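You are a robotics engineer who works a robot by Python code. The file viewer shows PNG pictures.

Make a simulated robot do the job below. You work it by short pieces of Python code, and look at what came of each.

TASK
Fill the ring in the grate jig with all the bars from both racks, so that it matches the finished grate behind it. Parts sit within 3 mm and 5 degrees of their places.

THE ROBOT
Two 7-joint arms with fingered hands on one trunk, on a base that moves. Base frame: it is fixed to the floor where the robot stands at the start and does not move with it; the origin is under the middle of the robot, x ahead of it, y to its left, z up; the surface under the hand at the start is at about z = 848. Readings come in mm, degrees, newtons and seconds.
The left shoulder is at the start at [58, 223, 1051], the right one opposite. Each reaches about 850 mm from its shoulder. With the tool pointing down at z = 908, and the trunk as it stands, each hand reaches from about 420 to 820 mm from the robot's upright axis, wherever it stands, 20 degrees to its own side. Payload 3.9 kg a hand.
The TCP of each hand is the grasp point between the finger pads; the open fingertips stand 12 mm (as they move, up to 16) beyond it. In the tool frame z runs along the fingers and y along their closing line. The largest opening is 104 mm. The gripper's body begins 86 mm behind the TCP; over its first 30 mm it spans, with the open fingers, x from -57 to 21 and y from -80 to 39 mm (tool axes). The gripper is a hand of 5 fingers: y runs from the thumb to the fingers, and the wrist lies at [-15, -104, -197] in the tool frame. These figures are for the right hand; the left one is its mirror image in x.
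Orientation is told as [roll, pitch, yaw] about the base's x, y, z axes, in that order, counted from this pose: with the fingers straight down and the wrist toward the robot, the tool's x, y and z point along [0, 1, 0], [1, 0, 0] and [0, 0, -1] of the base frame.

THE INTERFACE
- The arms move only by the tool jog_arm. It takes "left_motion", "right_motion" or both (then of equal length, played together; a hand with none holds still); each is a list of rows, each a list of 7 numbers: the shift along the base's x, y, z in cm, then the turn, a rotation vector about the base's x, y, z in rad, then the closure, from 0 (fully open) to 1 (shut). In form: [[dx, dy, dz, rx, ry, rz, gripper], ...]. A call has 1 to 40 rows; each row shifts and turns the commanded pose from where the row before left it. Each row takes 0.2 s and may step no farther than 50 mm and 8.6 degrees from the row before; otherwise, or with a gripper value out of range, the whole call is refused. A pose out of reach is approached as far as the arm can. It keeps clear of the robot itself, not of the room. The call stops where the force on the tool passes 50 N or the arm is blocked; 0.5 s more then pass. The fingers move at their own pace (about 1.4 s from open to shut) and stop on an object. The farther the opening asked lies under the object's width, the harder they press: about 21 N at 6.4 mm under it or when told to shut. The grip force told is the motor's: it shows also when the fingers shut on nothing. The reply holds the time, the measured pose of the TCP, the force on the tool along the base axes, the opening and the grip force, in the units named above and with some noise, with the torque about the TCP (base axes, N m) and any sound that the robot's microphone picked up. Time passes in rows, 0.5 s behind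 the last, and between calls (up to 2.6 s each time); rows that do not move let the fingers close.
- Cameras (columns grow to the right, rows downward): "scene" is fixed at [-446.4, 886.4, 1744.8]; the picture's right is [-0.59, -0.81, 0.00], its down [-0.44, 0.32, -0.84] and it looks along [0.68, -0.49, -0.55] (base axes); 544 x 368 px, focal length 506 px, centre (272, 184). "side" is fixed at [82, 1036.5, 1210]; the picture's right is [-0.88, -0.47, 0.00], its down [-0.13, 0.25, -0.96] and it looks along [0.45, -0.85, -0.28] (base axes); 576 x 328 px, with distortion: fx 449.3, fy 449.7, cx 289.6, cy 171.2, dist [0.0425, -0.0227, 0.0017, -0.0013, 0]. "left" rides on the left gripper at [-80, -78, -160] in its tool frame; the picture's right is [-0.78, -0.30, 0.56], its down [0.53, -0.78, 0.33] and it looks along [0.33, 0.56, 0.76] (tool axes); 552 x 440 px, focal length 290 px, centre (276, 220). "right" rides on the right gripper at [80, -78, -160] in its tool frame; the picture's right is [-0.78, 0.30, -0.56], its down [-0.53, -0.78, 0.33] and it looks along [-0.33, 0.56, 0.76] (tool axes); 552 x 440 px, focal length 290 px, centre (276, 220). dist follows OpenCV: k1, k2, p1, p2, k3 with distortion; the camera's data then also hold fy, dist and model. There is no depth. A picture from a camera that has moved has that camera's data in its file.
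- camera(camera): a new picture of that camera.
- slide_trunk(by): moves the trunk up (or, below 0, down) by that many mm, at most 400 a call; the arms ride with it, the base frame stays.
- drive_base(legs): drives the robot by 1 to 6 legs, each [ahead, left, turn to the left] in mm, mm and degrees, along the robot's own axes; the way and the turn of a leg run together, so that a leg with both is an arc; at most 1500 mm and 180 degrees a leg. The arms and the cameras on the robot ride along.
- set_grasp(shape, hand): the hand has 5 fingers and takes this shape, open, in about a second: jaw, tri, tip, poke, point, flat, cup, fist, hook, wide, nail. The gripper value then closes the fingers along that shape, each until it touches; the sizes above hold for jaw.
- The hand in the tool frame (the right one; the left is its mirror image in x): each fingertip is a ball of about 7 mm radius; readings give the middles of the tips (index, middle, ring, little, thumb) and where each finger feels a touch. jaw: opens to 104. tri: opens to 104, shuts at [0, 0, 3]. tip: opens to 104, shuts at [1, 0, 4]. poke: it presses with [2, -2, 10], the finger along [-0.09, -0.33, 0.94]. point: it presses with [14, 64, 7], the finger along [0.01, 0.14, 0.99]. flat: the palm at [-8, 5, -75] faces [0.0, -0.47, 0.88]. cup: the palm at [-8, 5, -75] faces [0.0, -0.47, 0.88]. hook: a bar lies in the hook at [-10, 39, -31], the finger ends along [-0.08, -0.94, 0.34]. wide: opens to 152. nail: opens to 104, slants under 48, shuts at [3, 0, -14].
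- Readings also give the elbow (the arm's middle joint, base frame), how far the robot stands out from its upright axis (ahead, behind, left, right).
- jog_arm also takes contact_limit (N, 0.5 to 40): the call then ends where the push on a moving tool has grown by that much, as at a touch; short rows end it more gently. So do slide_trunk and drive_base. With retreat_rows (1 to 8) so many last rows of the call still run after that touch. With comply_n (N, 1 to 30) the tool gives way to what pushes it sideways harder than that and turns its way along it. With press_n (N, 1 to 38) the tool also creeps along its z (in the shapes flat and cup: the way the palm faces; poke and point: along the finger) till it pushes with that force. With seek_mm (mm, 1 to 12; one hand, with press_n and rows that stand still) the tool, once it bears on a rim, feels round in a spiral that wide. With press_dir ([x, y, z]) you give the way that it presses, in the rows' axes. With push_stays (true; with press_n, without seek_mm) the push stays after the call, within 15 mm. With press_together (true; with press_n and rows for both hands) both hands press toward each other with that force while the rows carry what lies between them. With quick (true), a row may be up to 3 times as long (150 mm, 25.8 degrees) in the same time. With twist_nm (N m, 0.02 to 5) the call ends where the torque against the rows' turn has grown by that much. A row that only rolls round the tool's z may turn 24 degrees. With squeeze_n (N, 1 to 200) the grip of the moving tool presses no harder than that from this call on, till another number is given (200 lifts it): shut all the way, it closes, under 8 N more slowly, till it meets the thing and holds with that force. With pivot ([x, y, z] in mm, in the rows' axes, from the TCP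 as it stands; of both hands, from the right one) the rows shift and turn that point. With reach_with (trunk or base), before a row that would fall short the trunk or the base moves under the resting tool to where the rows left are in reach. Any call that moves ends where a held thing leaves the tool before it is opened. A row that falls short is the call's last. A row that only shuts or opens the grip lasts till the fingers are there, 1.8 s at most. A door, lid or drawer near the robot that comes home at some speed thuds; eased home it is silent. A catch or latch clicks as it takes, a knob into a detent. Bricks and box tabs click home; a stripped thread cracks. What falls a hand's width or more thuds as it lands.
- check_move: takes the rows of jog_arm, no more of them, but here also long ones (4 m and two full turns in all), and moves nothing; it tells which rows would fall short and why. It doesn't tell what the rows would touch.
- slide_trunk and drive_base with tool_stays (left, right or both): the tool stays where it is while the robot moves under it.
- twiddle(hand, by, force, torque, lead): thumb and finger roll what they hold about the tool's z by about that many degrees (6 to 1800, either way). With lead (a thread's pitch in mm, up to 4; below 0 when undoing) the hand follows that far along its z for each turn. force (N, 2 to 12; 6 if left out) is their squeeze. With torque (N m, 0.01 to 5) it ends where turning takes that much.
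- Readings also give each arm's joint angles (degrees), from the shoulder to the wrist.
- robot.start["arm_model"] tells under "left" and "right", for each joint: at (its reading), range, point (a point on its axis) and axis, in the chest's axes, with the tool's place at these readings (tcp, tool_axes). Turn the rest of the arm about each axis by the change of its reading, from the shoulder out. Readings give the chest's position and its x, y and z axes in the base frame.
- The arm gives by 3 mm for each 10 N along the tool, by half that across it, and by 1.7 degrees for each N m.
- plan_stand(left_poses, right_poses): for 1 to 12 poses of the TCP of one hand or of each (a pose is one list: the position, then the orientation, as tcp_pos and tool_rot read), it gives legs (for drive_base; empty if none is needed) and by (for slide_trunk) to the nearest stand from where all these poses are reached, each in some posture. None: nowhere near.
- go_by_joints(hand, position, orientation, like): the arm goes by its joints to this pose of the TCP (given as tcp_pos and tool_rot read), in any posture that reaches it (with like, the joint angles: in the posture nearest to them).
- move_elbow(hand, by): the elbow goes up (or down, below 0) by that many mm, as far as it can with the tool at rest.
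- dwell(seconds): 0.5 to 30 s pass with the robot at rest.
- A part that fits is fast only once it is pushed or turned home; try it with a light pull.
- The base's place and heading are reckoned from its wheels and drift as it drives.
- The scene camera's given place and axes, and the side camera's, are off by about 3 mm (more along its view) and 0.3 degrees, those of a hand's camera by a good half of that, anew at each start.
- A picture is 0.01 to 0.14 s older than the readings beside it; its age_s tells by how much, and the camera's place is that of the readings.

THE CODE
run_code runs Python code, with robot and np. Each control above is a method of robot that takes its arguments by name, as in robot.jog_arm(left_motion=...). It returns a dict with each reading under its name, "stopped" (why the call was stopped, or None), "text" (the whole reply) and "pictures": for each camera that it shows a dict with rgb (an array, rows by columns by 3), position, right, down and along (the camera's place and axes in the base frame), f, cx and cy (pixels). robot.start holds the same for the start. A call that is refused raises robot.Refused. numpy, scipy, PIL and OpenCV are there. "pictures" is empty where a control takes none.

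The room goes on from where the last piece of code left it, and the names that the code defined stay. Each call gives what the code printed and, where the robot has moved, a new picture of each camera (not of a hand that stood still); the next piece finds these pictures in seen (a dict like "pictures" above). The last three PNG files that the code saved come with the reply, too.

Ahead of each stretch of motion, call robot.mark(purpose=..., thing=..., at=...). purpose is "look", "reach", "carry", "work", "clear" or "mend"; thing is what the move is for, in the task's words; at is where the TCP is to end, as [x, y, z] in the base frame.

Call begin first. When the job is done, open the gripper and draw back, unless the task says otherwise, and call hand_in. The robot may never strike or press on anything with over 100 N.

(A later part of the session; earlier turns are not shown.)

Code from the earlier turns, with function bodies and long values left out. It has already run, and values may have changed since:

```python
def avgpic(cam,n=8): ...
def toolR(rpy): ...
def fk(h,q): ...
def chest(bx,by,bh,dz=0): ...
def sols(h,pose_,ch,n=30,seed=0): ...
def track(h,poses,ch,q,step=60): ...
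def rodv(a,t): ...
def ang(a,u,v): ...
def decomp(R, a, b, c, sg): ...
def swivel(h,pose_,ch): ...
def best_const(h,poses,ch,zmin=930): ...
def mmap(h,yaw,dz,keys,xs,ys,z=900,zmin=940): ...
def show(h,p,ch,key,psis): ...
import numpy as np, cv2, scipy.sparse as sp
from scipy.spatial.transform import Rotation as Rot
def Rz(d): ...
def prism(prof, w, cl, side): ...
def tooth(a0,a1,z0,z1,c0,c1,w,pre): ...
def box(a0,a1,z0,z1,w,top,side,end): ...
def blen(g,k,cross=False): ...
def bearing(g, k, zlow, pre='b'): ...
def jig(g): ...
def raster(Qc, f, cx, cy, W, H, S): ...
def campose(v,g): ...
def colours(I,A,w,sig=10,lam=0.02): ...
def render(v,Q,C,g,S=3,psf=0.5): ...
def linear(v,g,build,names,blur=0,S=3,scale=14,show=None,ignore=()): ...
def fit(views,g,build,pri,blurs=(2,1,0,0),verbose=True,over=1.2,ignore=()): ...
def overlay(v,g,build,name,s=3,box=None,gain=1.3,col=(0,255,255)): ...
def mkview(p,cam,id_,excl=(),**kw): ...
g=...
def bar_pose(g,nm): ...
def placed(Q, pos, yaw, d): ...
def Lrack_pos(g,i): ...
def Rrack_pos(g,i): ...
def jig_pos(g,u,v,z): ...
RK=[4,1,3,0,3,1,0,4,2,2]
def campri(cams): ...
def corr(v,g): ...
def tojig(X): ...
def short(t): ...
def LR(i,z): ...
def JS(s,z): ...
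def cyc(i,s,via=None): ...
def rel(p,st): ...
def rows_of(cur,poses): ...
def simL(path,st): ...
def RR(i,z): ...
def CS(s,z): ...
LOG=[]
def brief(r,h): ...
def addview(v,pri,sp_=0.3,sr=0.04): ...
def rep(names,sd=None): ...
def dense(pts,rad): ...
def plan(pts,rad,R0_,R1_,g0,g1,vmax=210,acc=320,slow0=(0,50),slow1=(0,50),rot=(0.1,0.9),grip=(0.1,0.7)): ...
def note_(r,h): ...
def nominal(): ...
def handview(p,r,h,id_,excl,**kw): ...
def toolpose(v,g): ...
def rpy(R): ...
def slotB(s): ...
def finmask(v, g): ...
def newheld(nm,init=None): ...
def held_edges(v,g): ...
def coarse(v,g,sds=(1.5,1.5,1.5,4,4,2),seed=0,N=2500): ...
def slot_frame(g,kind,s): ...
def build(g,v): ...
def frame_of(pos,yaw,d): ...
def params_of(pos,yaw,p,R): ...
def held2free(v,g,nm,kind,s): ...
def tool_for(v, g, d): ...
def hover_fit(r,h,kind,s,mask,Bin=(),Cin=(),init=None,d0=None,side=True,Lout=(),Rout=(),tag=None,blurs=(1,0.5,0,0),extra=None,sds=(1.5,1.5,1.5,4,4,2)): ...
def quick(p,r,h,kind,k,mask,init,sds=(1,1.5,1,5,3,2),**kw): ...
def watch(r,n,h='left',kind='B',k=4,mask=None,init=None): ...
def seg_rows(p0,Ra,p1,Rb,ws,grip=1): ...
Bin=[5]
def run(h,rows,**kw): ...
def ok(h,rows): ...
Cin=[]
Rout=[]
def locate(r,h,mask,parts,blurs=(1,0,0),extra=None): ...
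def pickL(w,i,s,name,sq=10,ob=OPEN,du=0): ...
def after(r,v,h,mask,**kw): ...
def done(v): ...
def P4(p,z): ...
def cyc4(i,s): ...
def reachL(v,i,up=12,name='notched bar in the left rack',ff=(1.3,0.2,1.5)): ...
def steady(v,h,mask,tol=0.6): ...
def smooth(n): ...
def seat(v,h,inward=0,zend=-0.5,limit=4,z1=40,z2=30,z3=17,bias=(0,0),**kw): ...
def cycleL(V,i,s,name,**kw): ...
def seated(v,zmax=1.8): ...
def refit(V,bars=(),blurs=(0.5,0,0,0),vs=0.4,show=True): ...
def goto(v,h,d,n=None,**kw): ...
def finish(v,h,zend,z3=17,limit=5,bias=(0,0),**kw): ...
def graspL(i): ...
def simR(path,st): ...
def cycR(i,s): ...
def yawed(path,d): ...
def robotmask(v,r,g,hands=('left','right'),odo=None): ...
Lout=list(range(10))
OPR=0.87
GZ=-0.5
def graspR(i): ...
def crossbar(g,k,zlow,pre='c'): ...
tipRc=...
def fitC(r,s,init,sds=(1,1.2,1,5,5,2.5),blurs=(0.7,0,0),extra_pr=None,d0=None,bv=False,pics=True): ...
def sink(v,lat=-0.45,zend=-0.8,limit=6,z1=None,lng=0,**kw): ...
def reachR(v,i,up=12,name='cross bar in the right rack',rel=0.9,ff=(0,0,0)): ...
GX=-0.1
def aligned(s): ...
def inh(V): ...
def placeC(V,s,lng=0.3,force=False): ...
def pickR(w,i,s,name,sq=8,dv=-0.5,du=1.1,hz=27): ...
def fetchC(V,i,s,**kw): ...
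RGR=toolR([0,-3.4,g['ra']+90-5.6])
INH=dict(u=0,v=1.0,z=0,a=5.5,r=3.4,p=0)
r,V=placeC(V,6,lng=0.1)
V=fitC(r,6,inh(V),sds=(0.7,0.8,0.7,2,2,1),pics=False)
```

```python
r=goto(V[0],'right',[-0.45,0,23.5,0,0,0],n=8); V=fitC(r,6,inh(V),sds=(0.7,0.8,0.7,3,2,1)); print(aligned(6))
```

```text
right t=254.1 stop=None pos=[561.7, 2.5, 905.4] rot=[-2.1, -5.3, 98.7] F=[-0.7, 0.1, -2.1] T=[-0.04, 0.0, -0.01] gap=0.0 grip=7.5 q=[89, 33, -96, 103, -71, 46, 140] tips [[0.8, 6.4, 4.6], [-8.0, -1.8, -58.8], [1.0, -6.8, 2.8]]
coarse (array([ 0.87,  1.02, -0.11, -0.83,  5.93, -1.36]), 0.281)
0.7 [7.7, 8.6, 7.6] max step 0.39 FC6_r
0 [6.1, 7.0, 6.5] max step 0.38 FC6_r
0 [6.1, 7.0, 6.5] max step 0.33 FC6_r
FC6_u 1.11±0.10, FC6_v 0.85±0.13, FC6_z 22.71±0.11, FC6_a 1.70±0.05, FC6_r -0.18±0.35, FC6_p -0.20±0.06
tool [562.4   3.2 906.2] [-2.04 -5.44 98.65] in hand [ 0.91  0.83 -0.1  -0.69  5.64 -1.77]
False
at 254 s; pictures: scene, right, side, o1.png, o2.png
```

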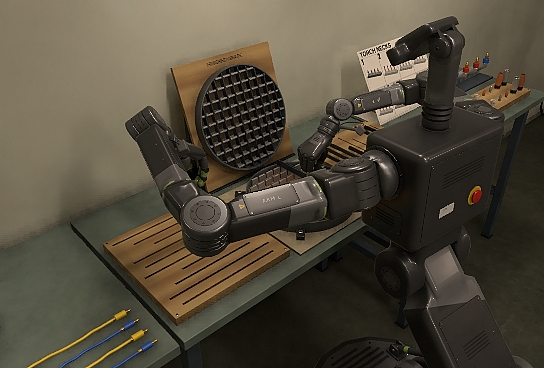

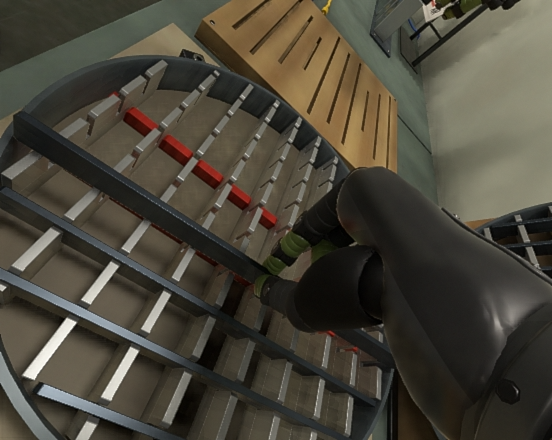

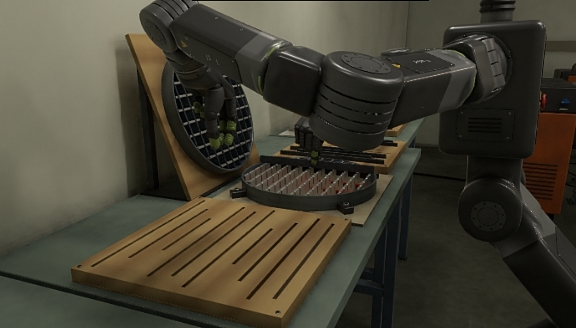

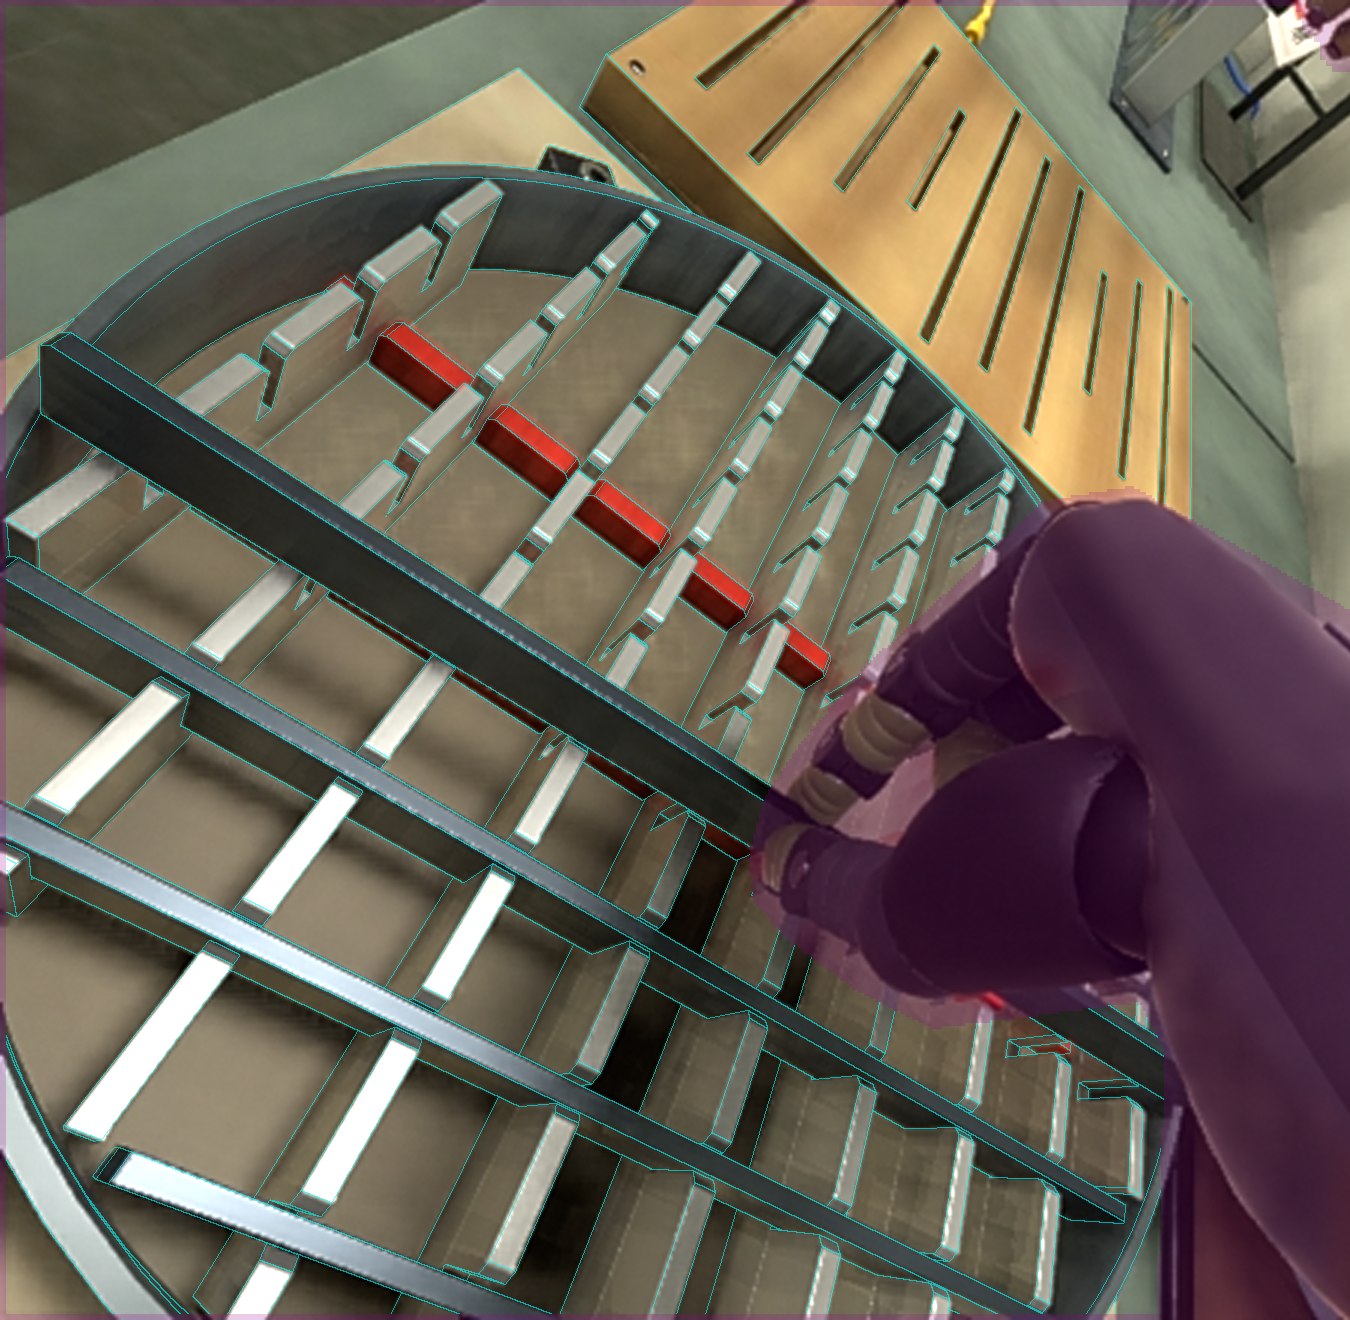

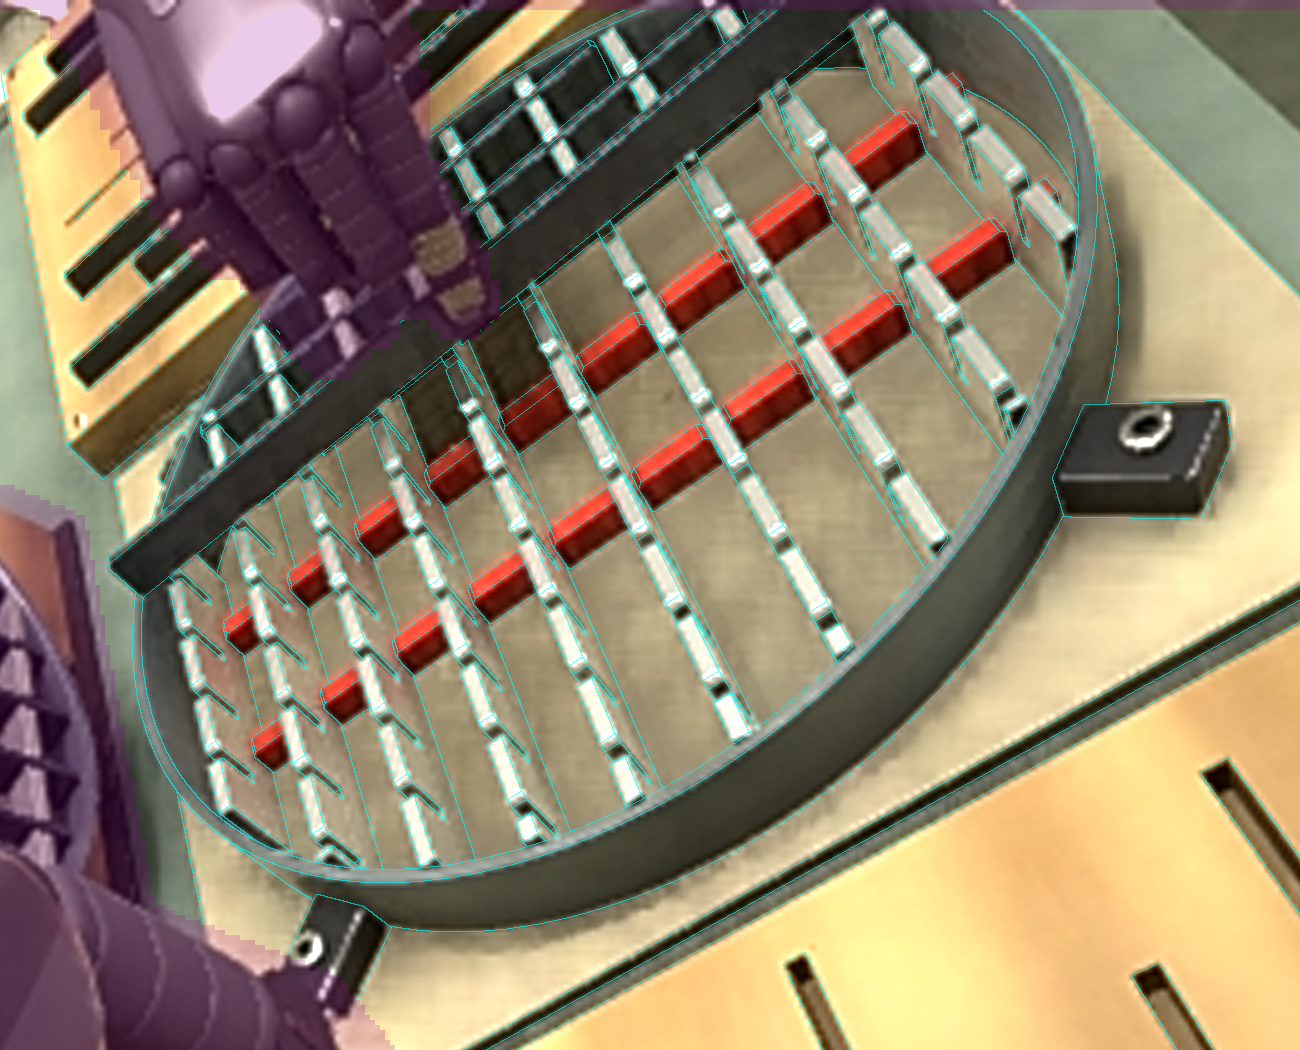

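```python
V=fitC(r,6,inh(V),sds=(0.7,0.8,0.7,3,2,1),pics=False)
q=robot.camera(camera='right'); print({k:q[k] for k in q if k not in('pictures','text')}, q['pictures']['right'].get('age_s'))
```

```text
coarse (array([ 1.14,  0.93, -0.46, -0.65,  6.16, -1.59]), 0.284)
0.7 [7.9, 8.1, 7.6] max step 0.29 FC6_r
0 [6.3, 6.7, 6.5] max step 0.45 FC6_r
0 [6.2, 6.7, 6.5] max step 0.38 FC6_r
FC6_u 1.09±0.10, FC6_v 0.88±0.13, FC6_z 22.70±0.12, FC6_a 1.71±0.05, FC6_r -0.19±0.34, FC6_p -0.19±0.07
tool [562.4   3.2 906.2] [-2.04 -5.45 98.65] in hand [ 0.91  0.82 -0.1  -0.69  5.66 -1.79]
{'stopped': None, 'taken': ''} 0.043
at 254 s; pictures: none, as the robot has not moved
```

```python
r,V=placeC(V,6,lng=0.1)
```

```text
right t=255.2 stop=None pos=[560.4, 3.8, 907.2] rot=[-2.0, -5.8, 97.5] F=[0.0, -0.4, -2.4] T=[0.02, 0.01, -0.02] gap=0.2 grip=8.3 q=[89, 33, -97, 104, -72, 44, 142] tips [[0.8, 6.4, 4.6], [-8.0, -1.8, -58.8], [-0.2, -7.1, 2.6]]
coarse (array([ 1.  ,  0.61,  0.01,  1.5 ,  6.29, -1.37]), 0.282)
0.7 [8.3, 8.4, 7.6] max step 0.49 FC6_r
0 [6.4, 6.9, 6.5] max step 0.44 FC6_r
0 [6.3, 6.9, 6.5] max step 0.30 FC6_r
FC6_u -1.36±0.10, FC6_v -0.52±0.13, FC6_z 23.81±0.12, FC6_a 2.63±0.05, FC6_r -0.24±0.34, FC6_p -0.61±0.07
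tool [560.6   5.5 907. ] [-1.93 -5.88 97.44] in hand [ 0.96  0.64  0.2   1.48  6.07 -1.47]
not aligned
at 255 s; pictures: scene, side, o1.png, o2.png
```

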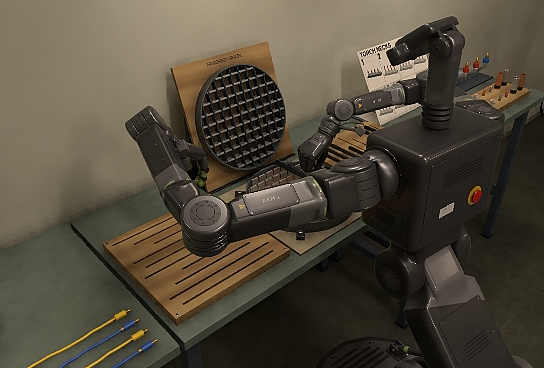

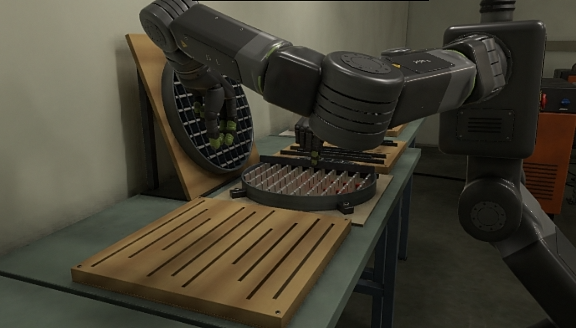

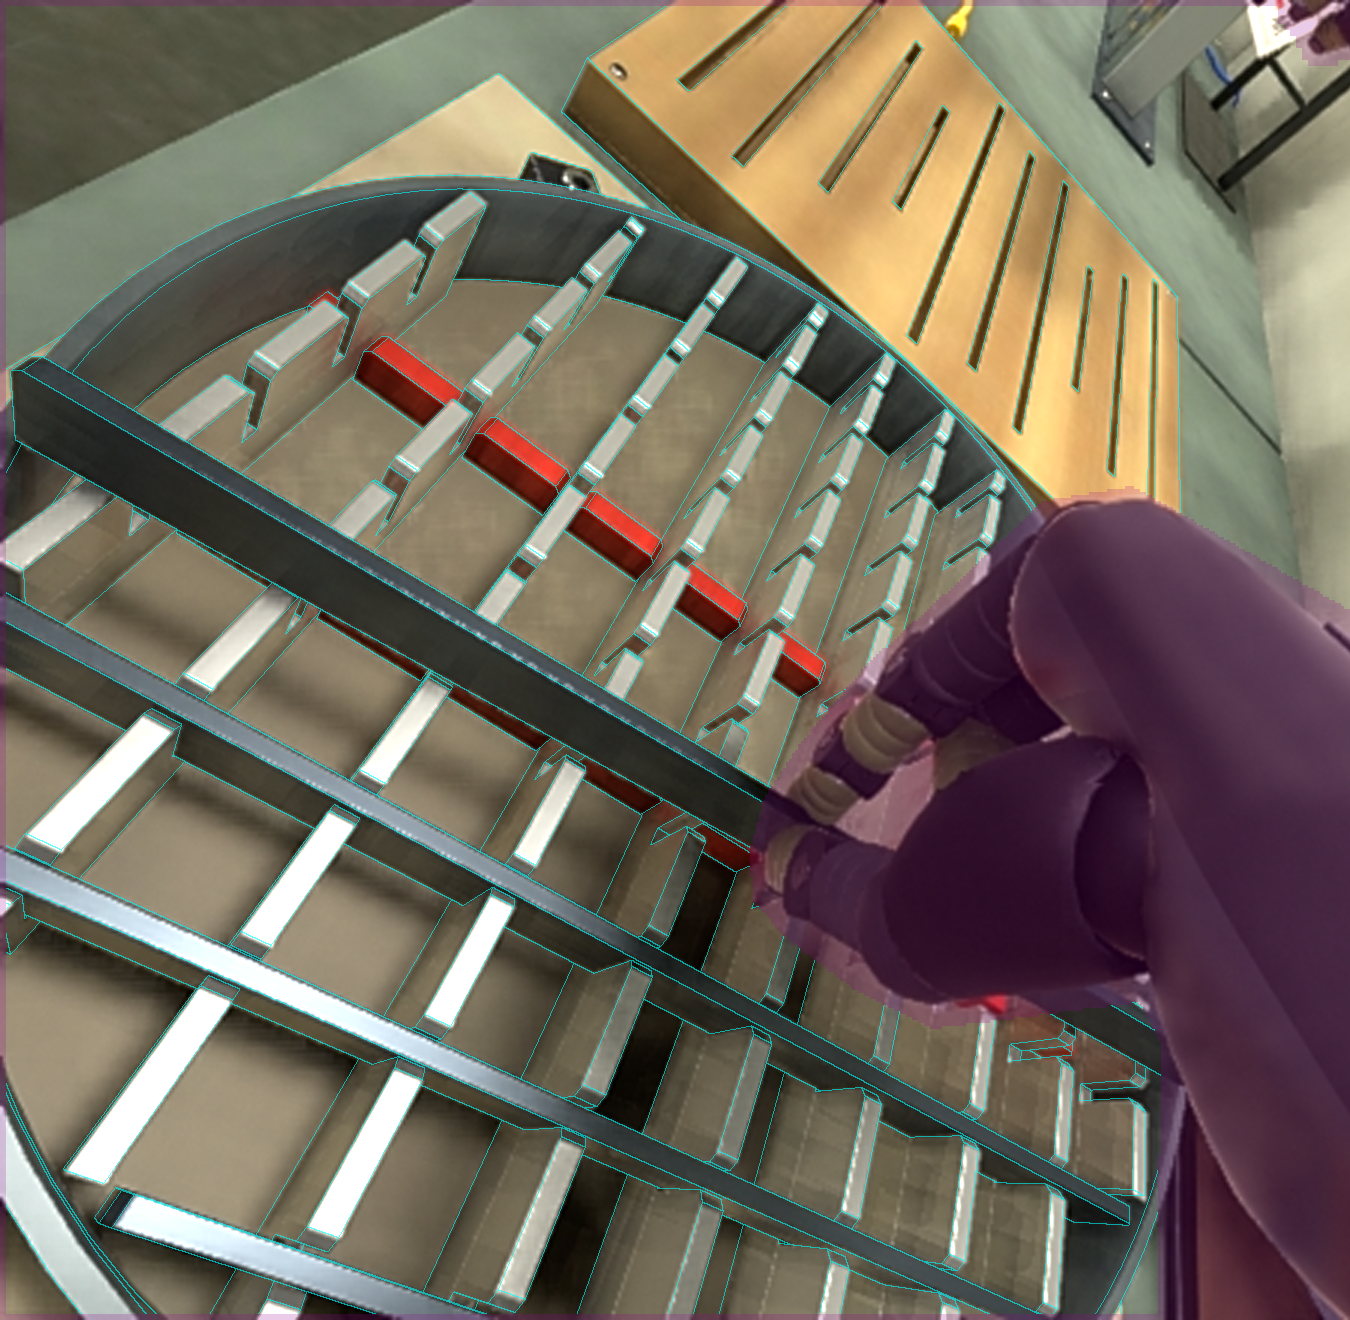

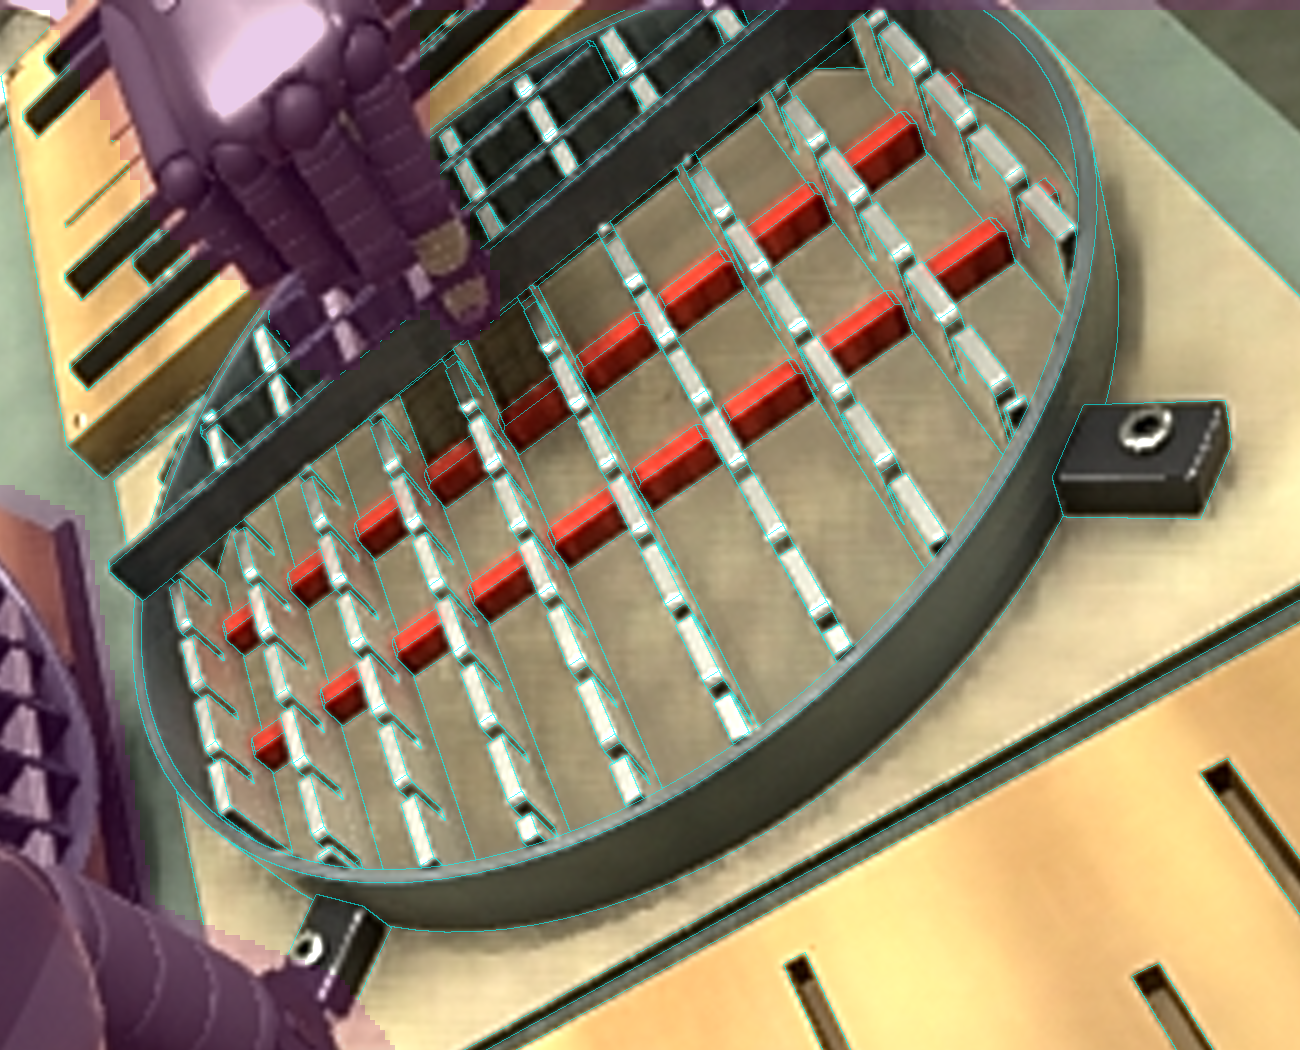

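```python
def quick_inhand(r,init,k,sds=(0.5,0.5,0.5,2.5,1.5,1)):
    v=handview(robot.camera(camera='right')['pictures']['right'] if False else avgpic('right',1),r,'right','q',[tipRc],Bin=list(Bin),Cin=list(Cin),Lout=list(Lout),Rout=list(Rout)); pr={}; addview(v,pr,1.0,0.2)
    v['held']=('H','C',k); newheld('H',init); return coarse(v,g,sds)
for j in range(3):
    q=robot.dwell(seconds=0.5); print(q['time'],q['right_finger_gap'],q['right_grip_force'],quick_inhand(q,inh(V),3))
```

```text
255.7 0.3 8.3 (array([ 0.94,  0.44,  0.32,  3.81,  6.28, -1.65]), 0.309)
256.2 0.3 8.0 (array([ 0.99,  0.21,  0.03,  3.77,  6.02, -1.47]), 0.311)
256.7 0.3 7.4 (array([ 0.88,  0.97,  0.15,  3.81,  6.17, -1.38]), 0.317)
at 257 s; pictures: scene, side
```

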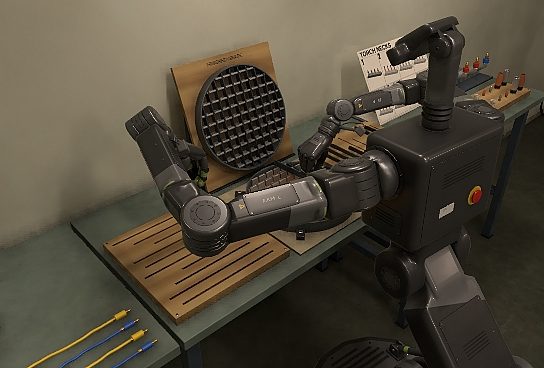

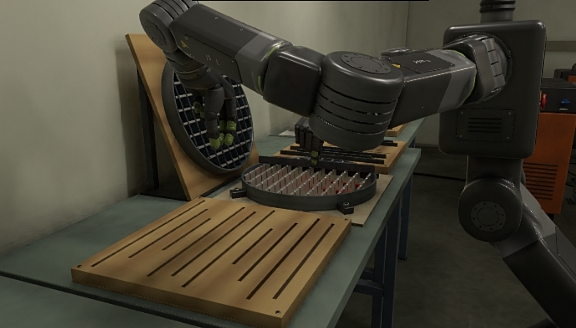

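```python
def goto(v,h,d,n=None,still=2,**kw):
    tp,tR=toolpose(v,g); t1,R1=tool_for(v,g,d); an=np.degrees(Rot.from_matrix(R1@tR.T).magnitude())
    n=n or int(np.clip(max(3+1.3*an,np.linalg.norm(t1-tp)/5+1),4,12)); rows=seg_rows(tp,tR,t1,R1,smooth(n))+[[0,0,0,0,0,0,1]]*still
    return run(h,rows,**kw) if ok(h,rows) else None
print(np.round(smooth(8),3))
LOG.append(q); r=q
V=fitC(r,6,dict(inh(V),a=3.8),sds=(0.7,0.8,0.7,2,2,1),pics=False)
r=goto(V[0],'right',[-0.45,0,23.3,0,0,0]); V=fitC(r,6,inh(V),sds=(0.7,0.8,0.7,3,2,1)); print(aligned(6))
```

```text
[0.043 0.113 0.16  0.184 0.184 0.16  0.113 0.043]
coarse (array([ 0.87,  1.02,  0.11,  4.11,  6.07, -2.07]), 0.317)
0.7 [8.0, 8.4, 7.6] max step 0.77 FC6_v
0 [6.2, 7.0, 6.4] max step 0.37 v100l.0
0 [6.1, 6.9, 6.4] max step 0.11 FC6_r
FC6_u -1.14±0.10, FC6_v 0.09±0.33, FC6_z 23.56±0.13, FC6_a 5.13±0.05, FC6_r -0.81±0.23, FC6_p -0.47±0.07
tool [560.8   5.2 906.8] [-1.89 -5.87 97.41] in hand [ 1.    0.22  0.12  3.99  6.53 -1.82]
right t=259.0 stop=None pos=[559.8, 4.5, 906.3] rot=[-1.2, -6.6, 92.1] F=[0.3, -0.3, -2.5] T=[-0.01, 0.01, 0.04] gap=0.0 grip=7.9 q=[90, 34, -98, 106, -76, 41, 149] tips [[2.6, 6.8, 3.7], [-8.0, -1.8, -58.8], [0.5, -8.6, 2.8]]
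coarse (array([ 0.15,  0.13, -0.12,  5.52,  6.04, -2.78]), 0.278)
0.7 [7.7, 8.4, 7.6] max step 0.77 FC6_v
0 [6.2, 6.9, 6.5] max step 0.36 v101l.0
0 [6.2, 6.8, 6.5] max step 0.15 FC6_r
FC6_u 0.01±0.11, FC6_v -0.83±0.48, FC6_z 23.36±0.12, FC6_a 0.96±0.06, FC6_r 1.15±0.34, FC6_p 0.27±0.07
tool [560.4   4.8 907.2] [-1.15 -6.65 92.07] in hand [ 0.13  0.73 -0.42  5.07  5.38 -2.01]
False
at 259 s; pictures: scene, right, side, o1.png, o2.png
```

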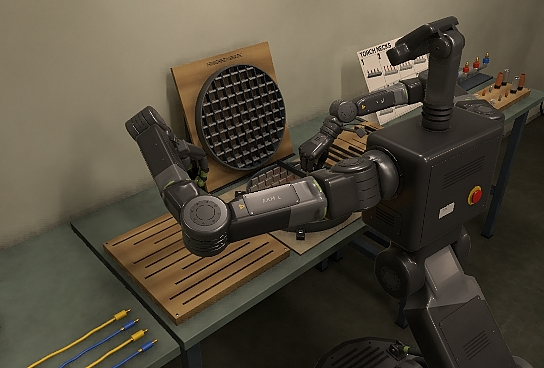

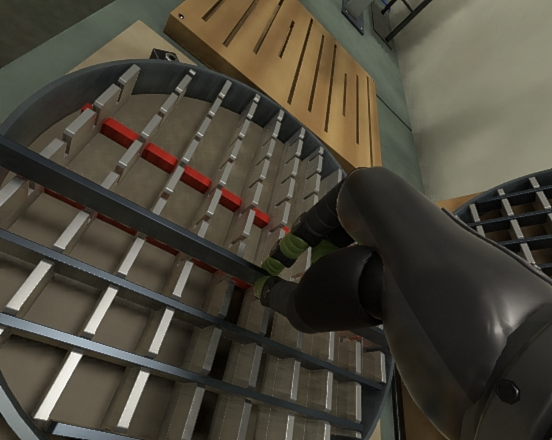

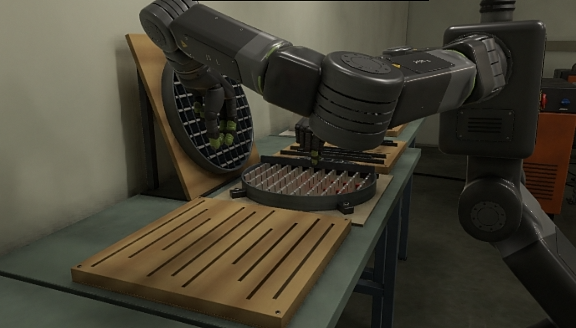

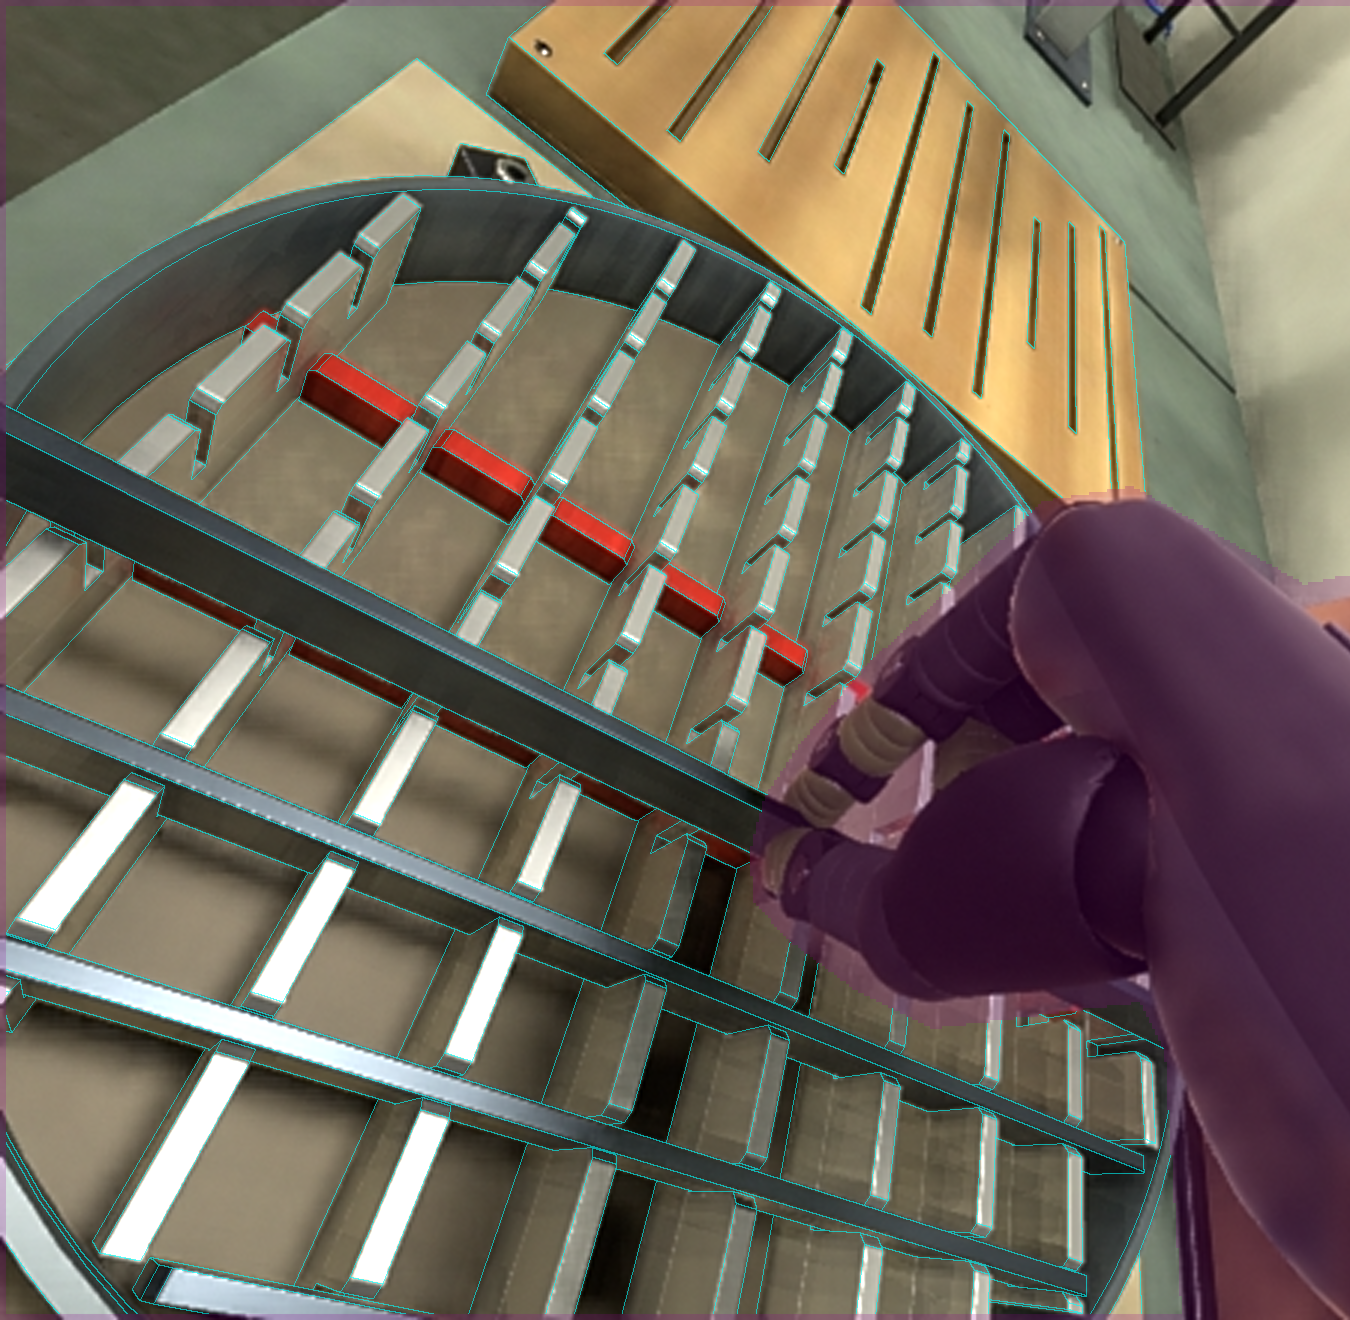

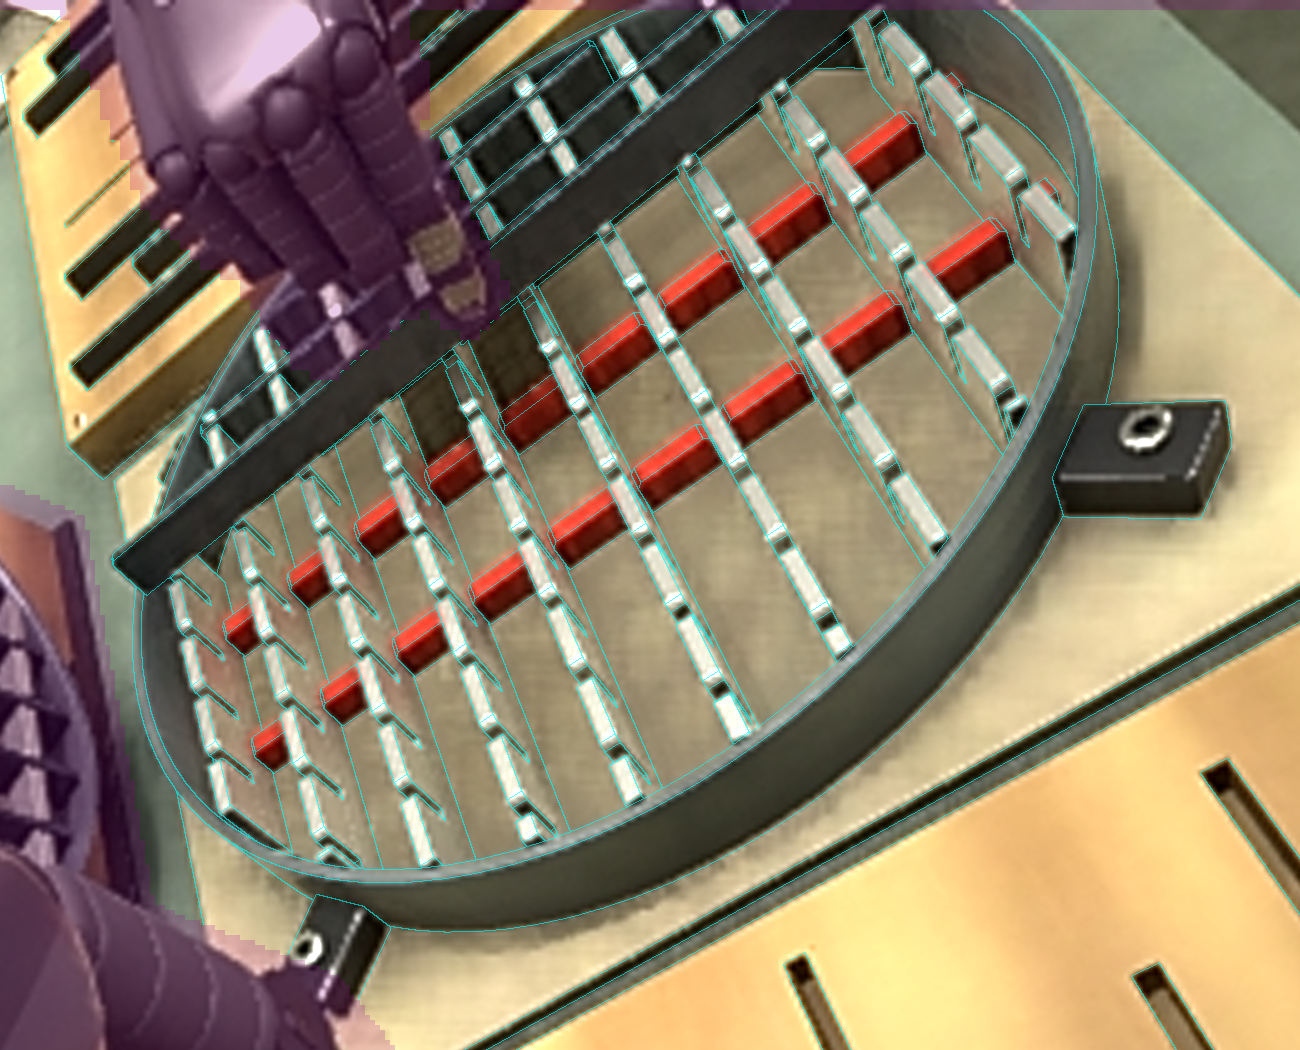

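```python
r=sink(V[0],lng=0.1,lat=-0.45,limit=5); print(r.get('right_touch'))
V=fitC(r,6,inh(V),sds=(0.7,0.8,0.7,2,2,1)); seated(V[0])
```

```text
right t=261.4 stop=None pos=[561.0, 5.0, 883.0] rot=[-1.8, -5.6, 91.0] F=[-0.1, -0.1, -2.3] T=[-0.02, -0.01, 0.0] gap=0.0 grip=8.2 q=[88, 33, -101, 106, -80, 38, 152] tips [[0.7, 7.5, 4.1], [-8.0, -1.8, -58.8], [0.4, -6.7, 2.7]]
aim [561.3   5.3 883.1] [-1.5 -5.5 91.1]
[[0.5, 2.3, 3.4], None, None, None, [0.6, -2.2, 2.9]]
coarse (array([ 0.36,  0.41, -0.35,  5.11,  4.93, -2.21]), 0.27)
0.7 [7.8, 8.5, 7.7] max step 0.78 FC6_r
0 [6.2, 7.1, 6.6] max step 0.81 FC6_r
0 [6.2, 7.0, 6.6] max step 0.30 FC6_r
FC6_u -0.31±0.11, FC6_v 0.13±0.48, FC6_z 0.20±0.11, FC6_a -0.06±0.06, FC6_r 0.80±0.24, FC6_p 0.15±0.07
tool [561.    5.2 883.7] [-1.82 -5.67 90.95] in hand [ 0.18  0.38 -0.02  5.19  4.69 -2.48]
SEATED [-0.31  0.13  0.2  -0.06  0.8   0.15]
at 261 s; pictures: scene, right, side, o1.png, o2.png
```

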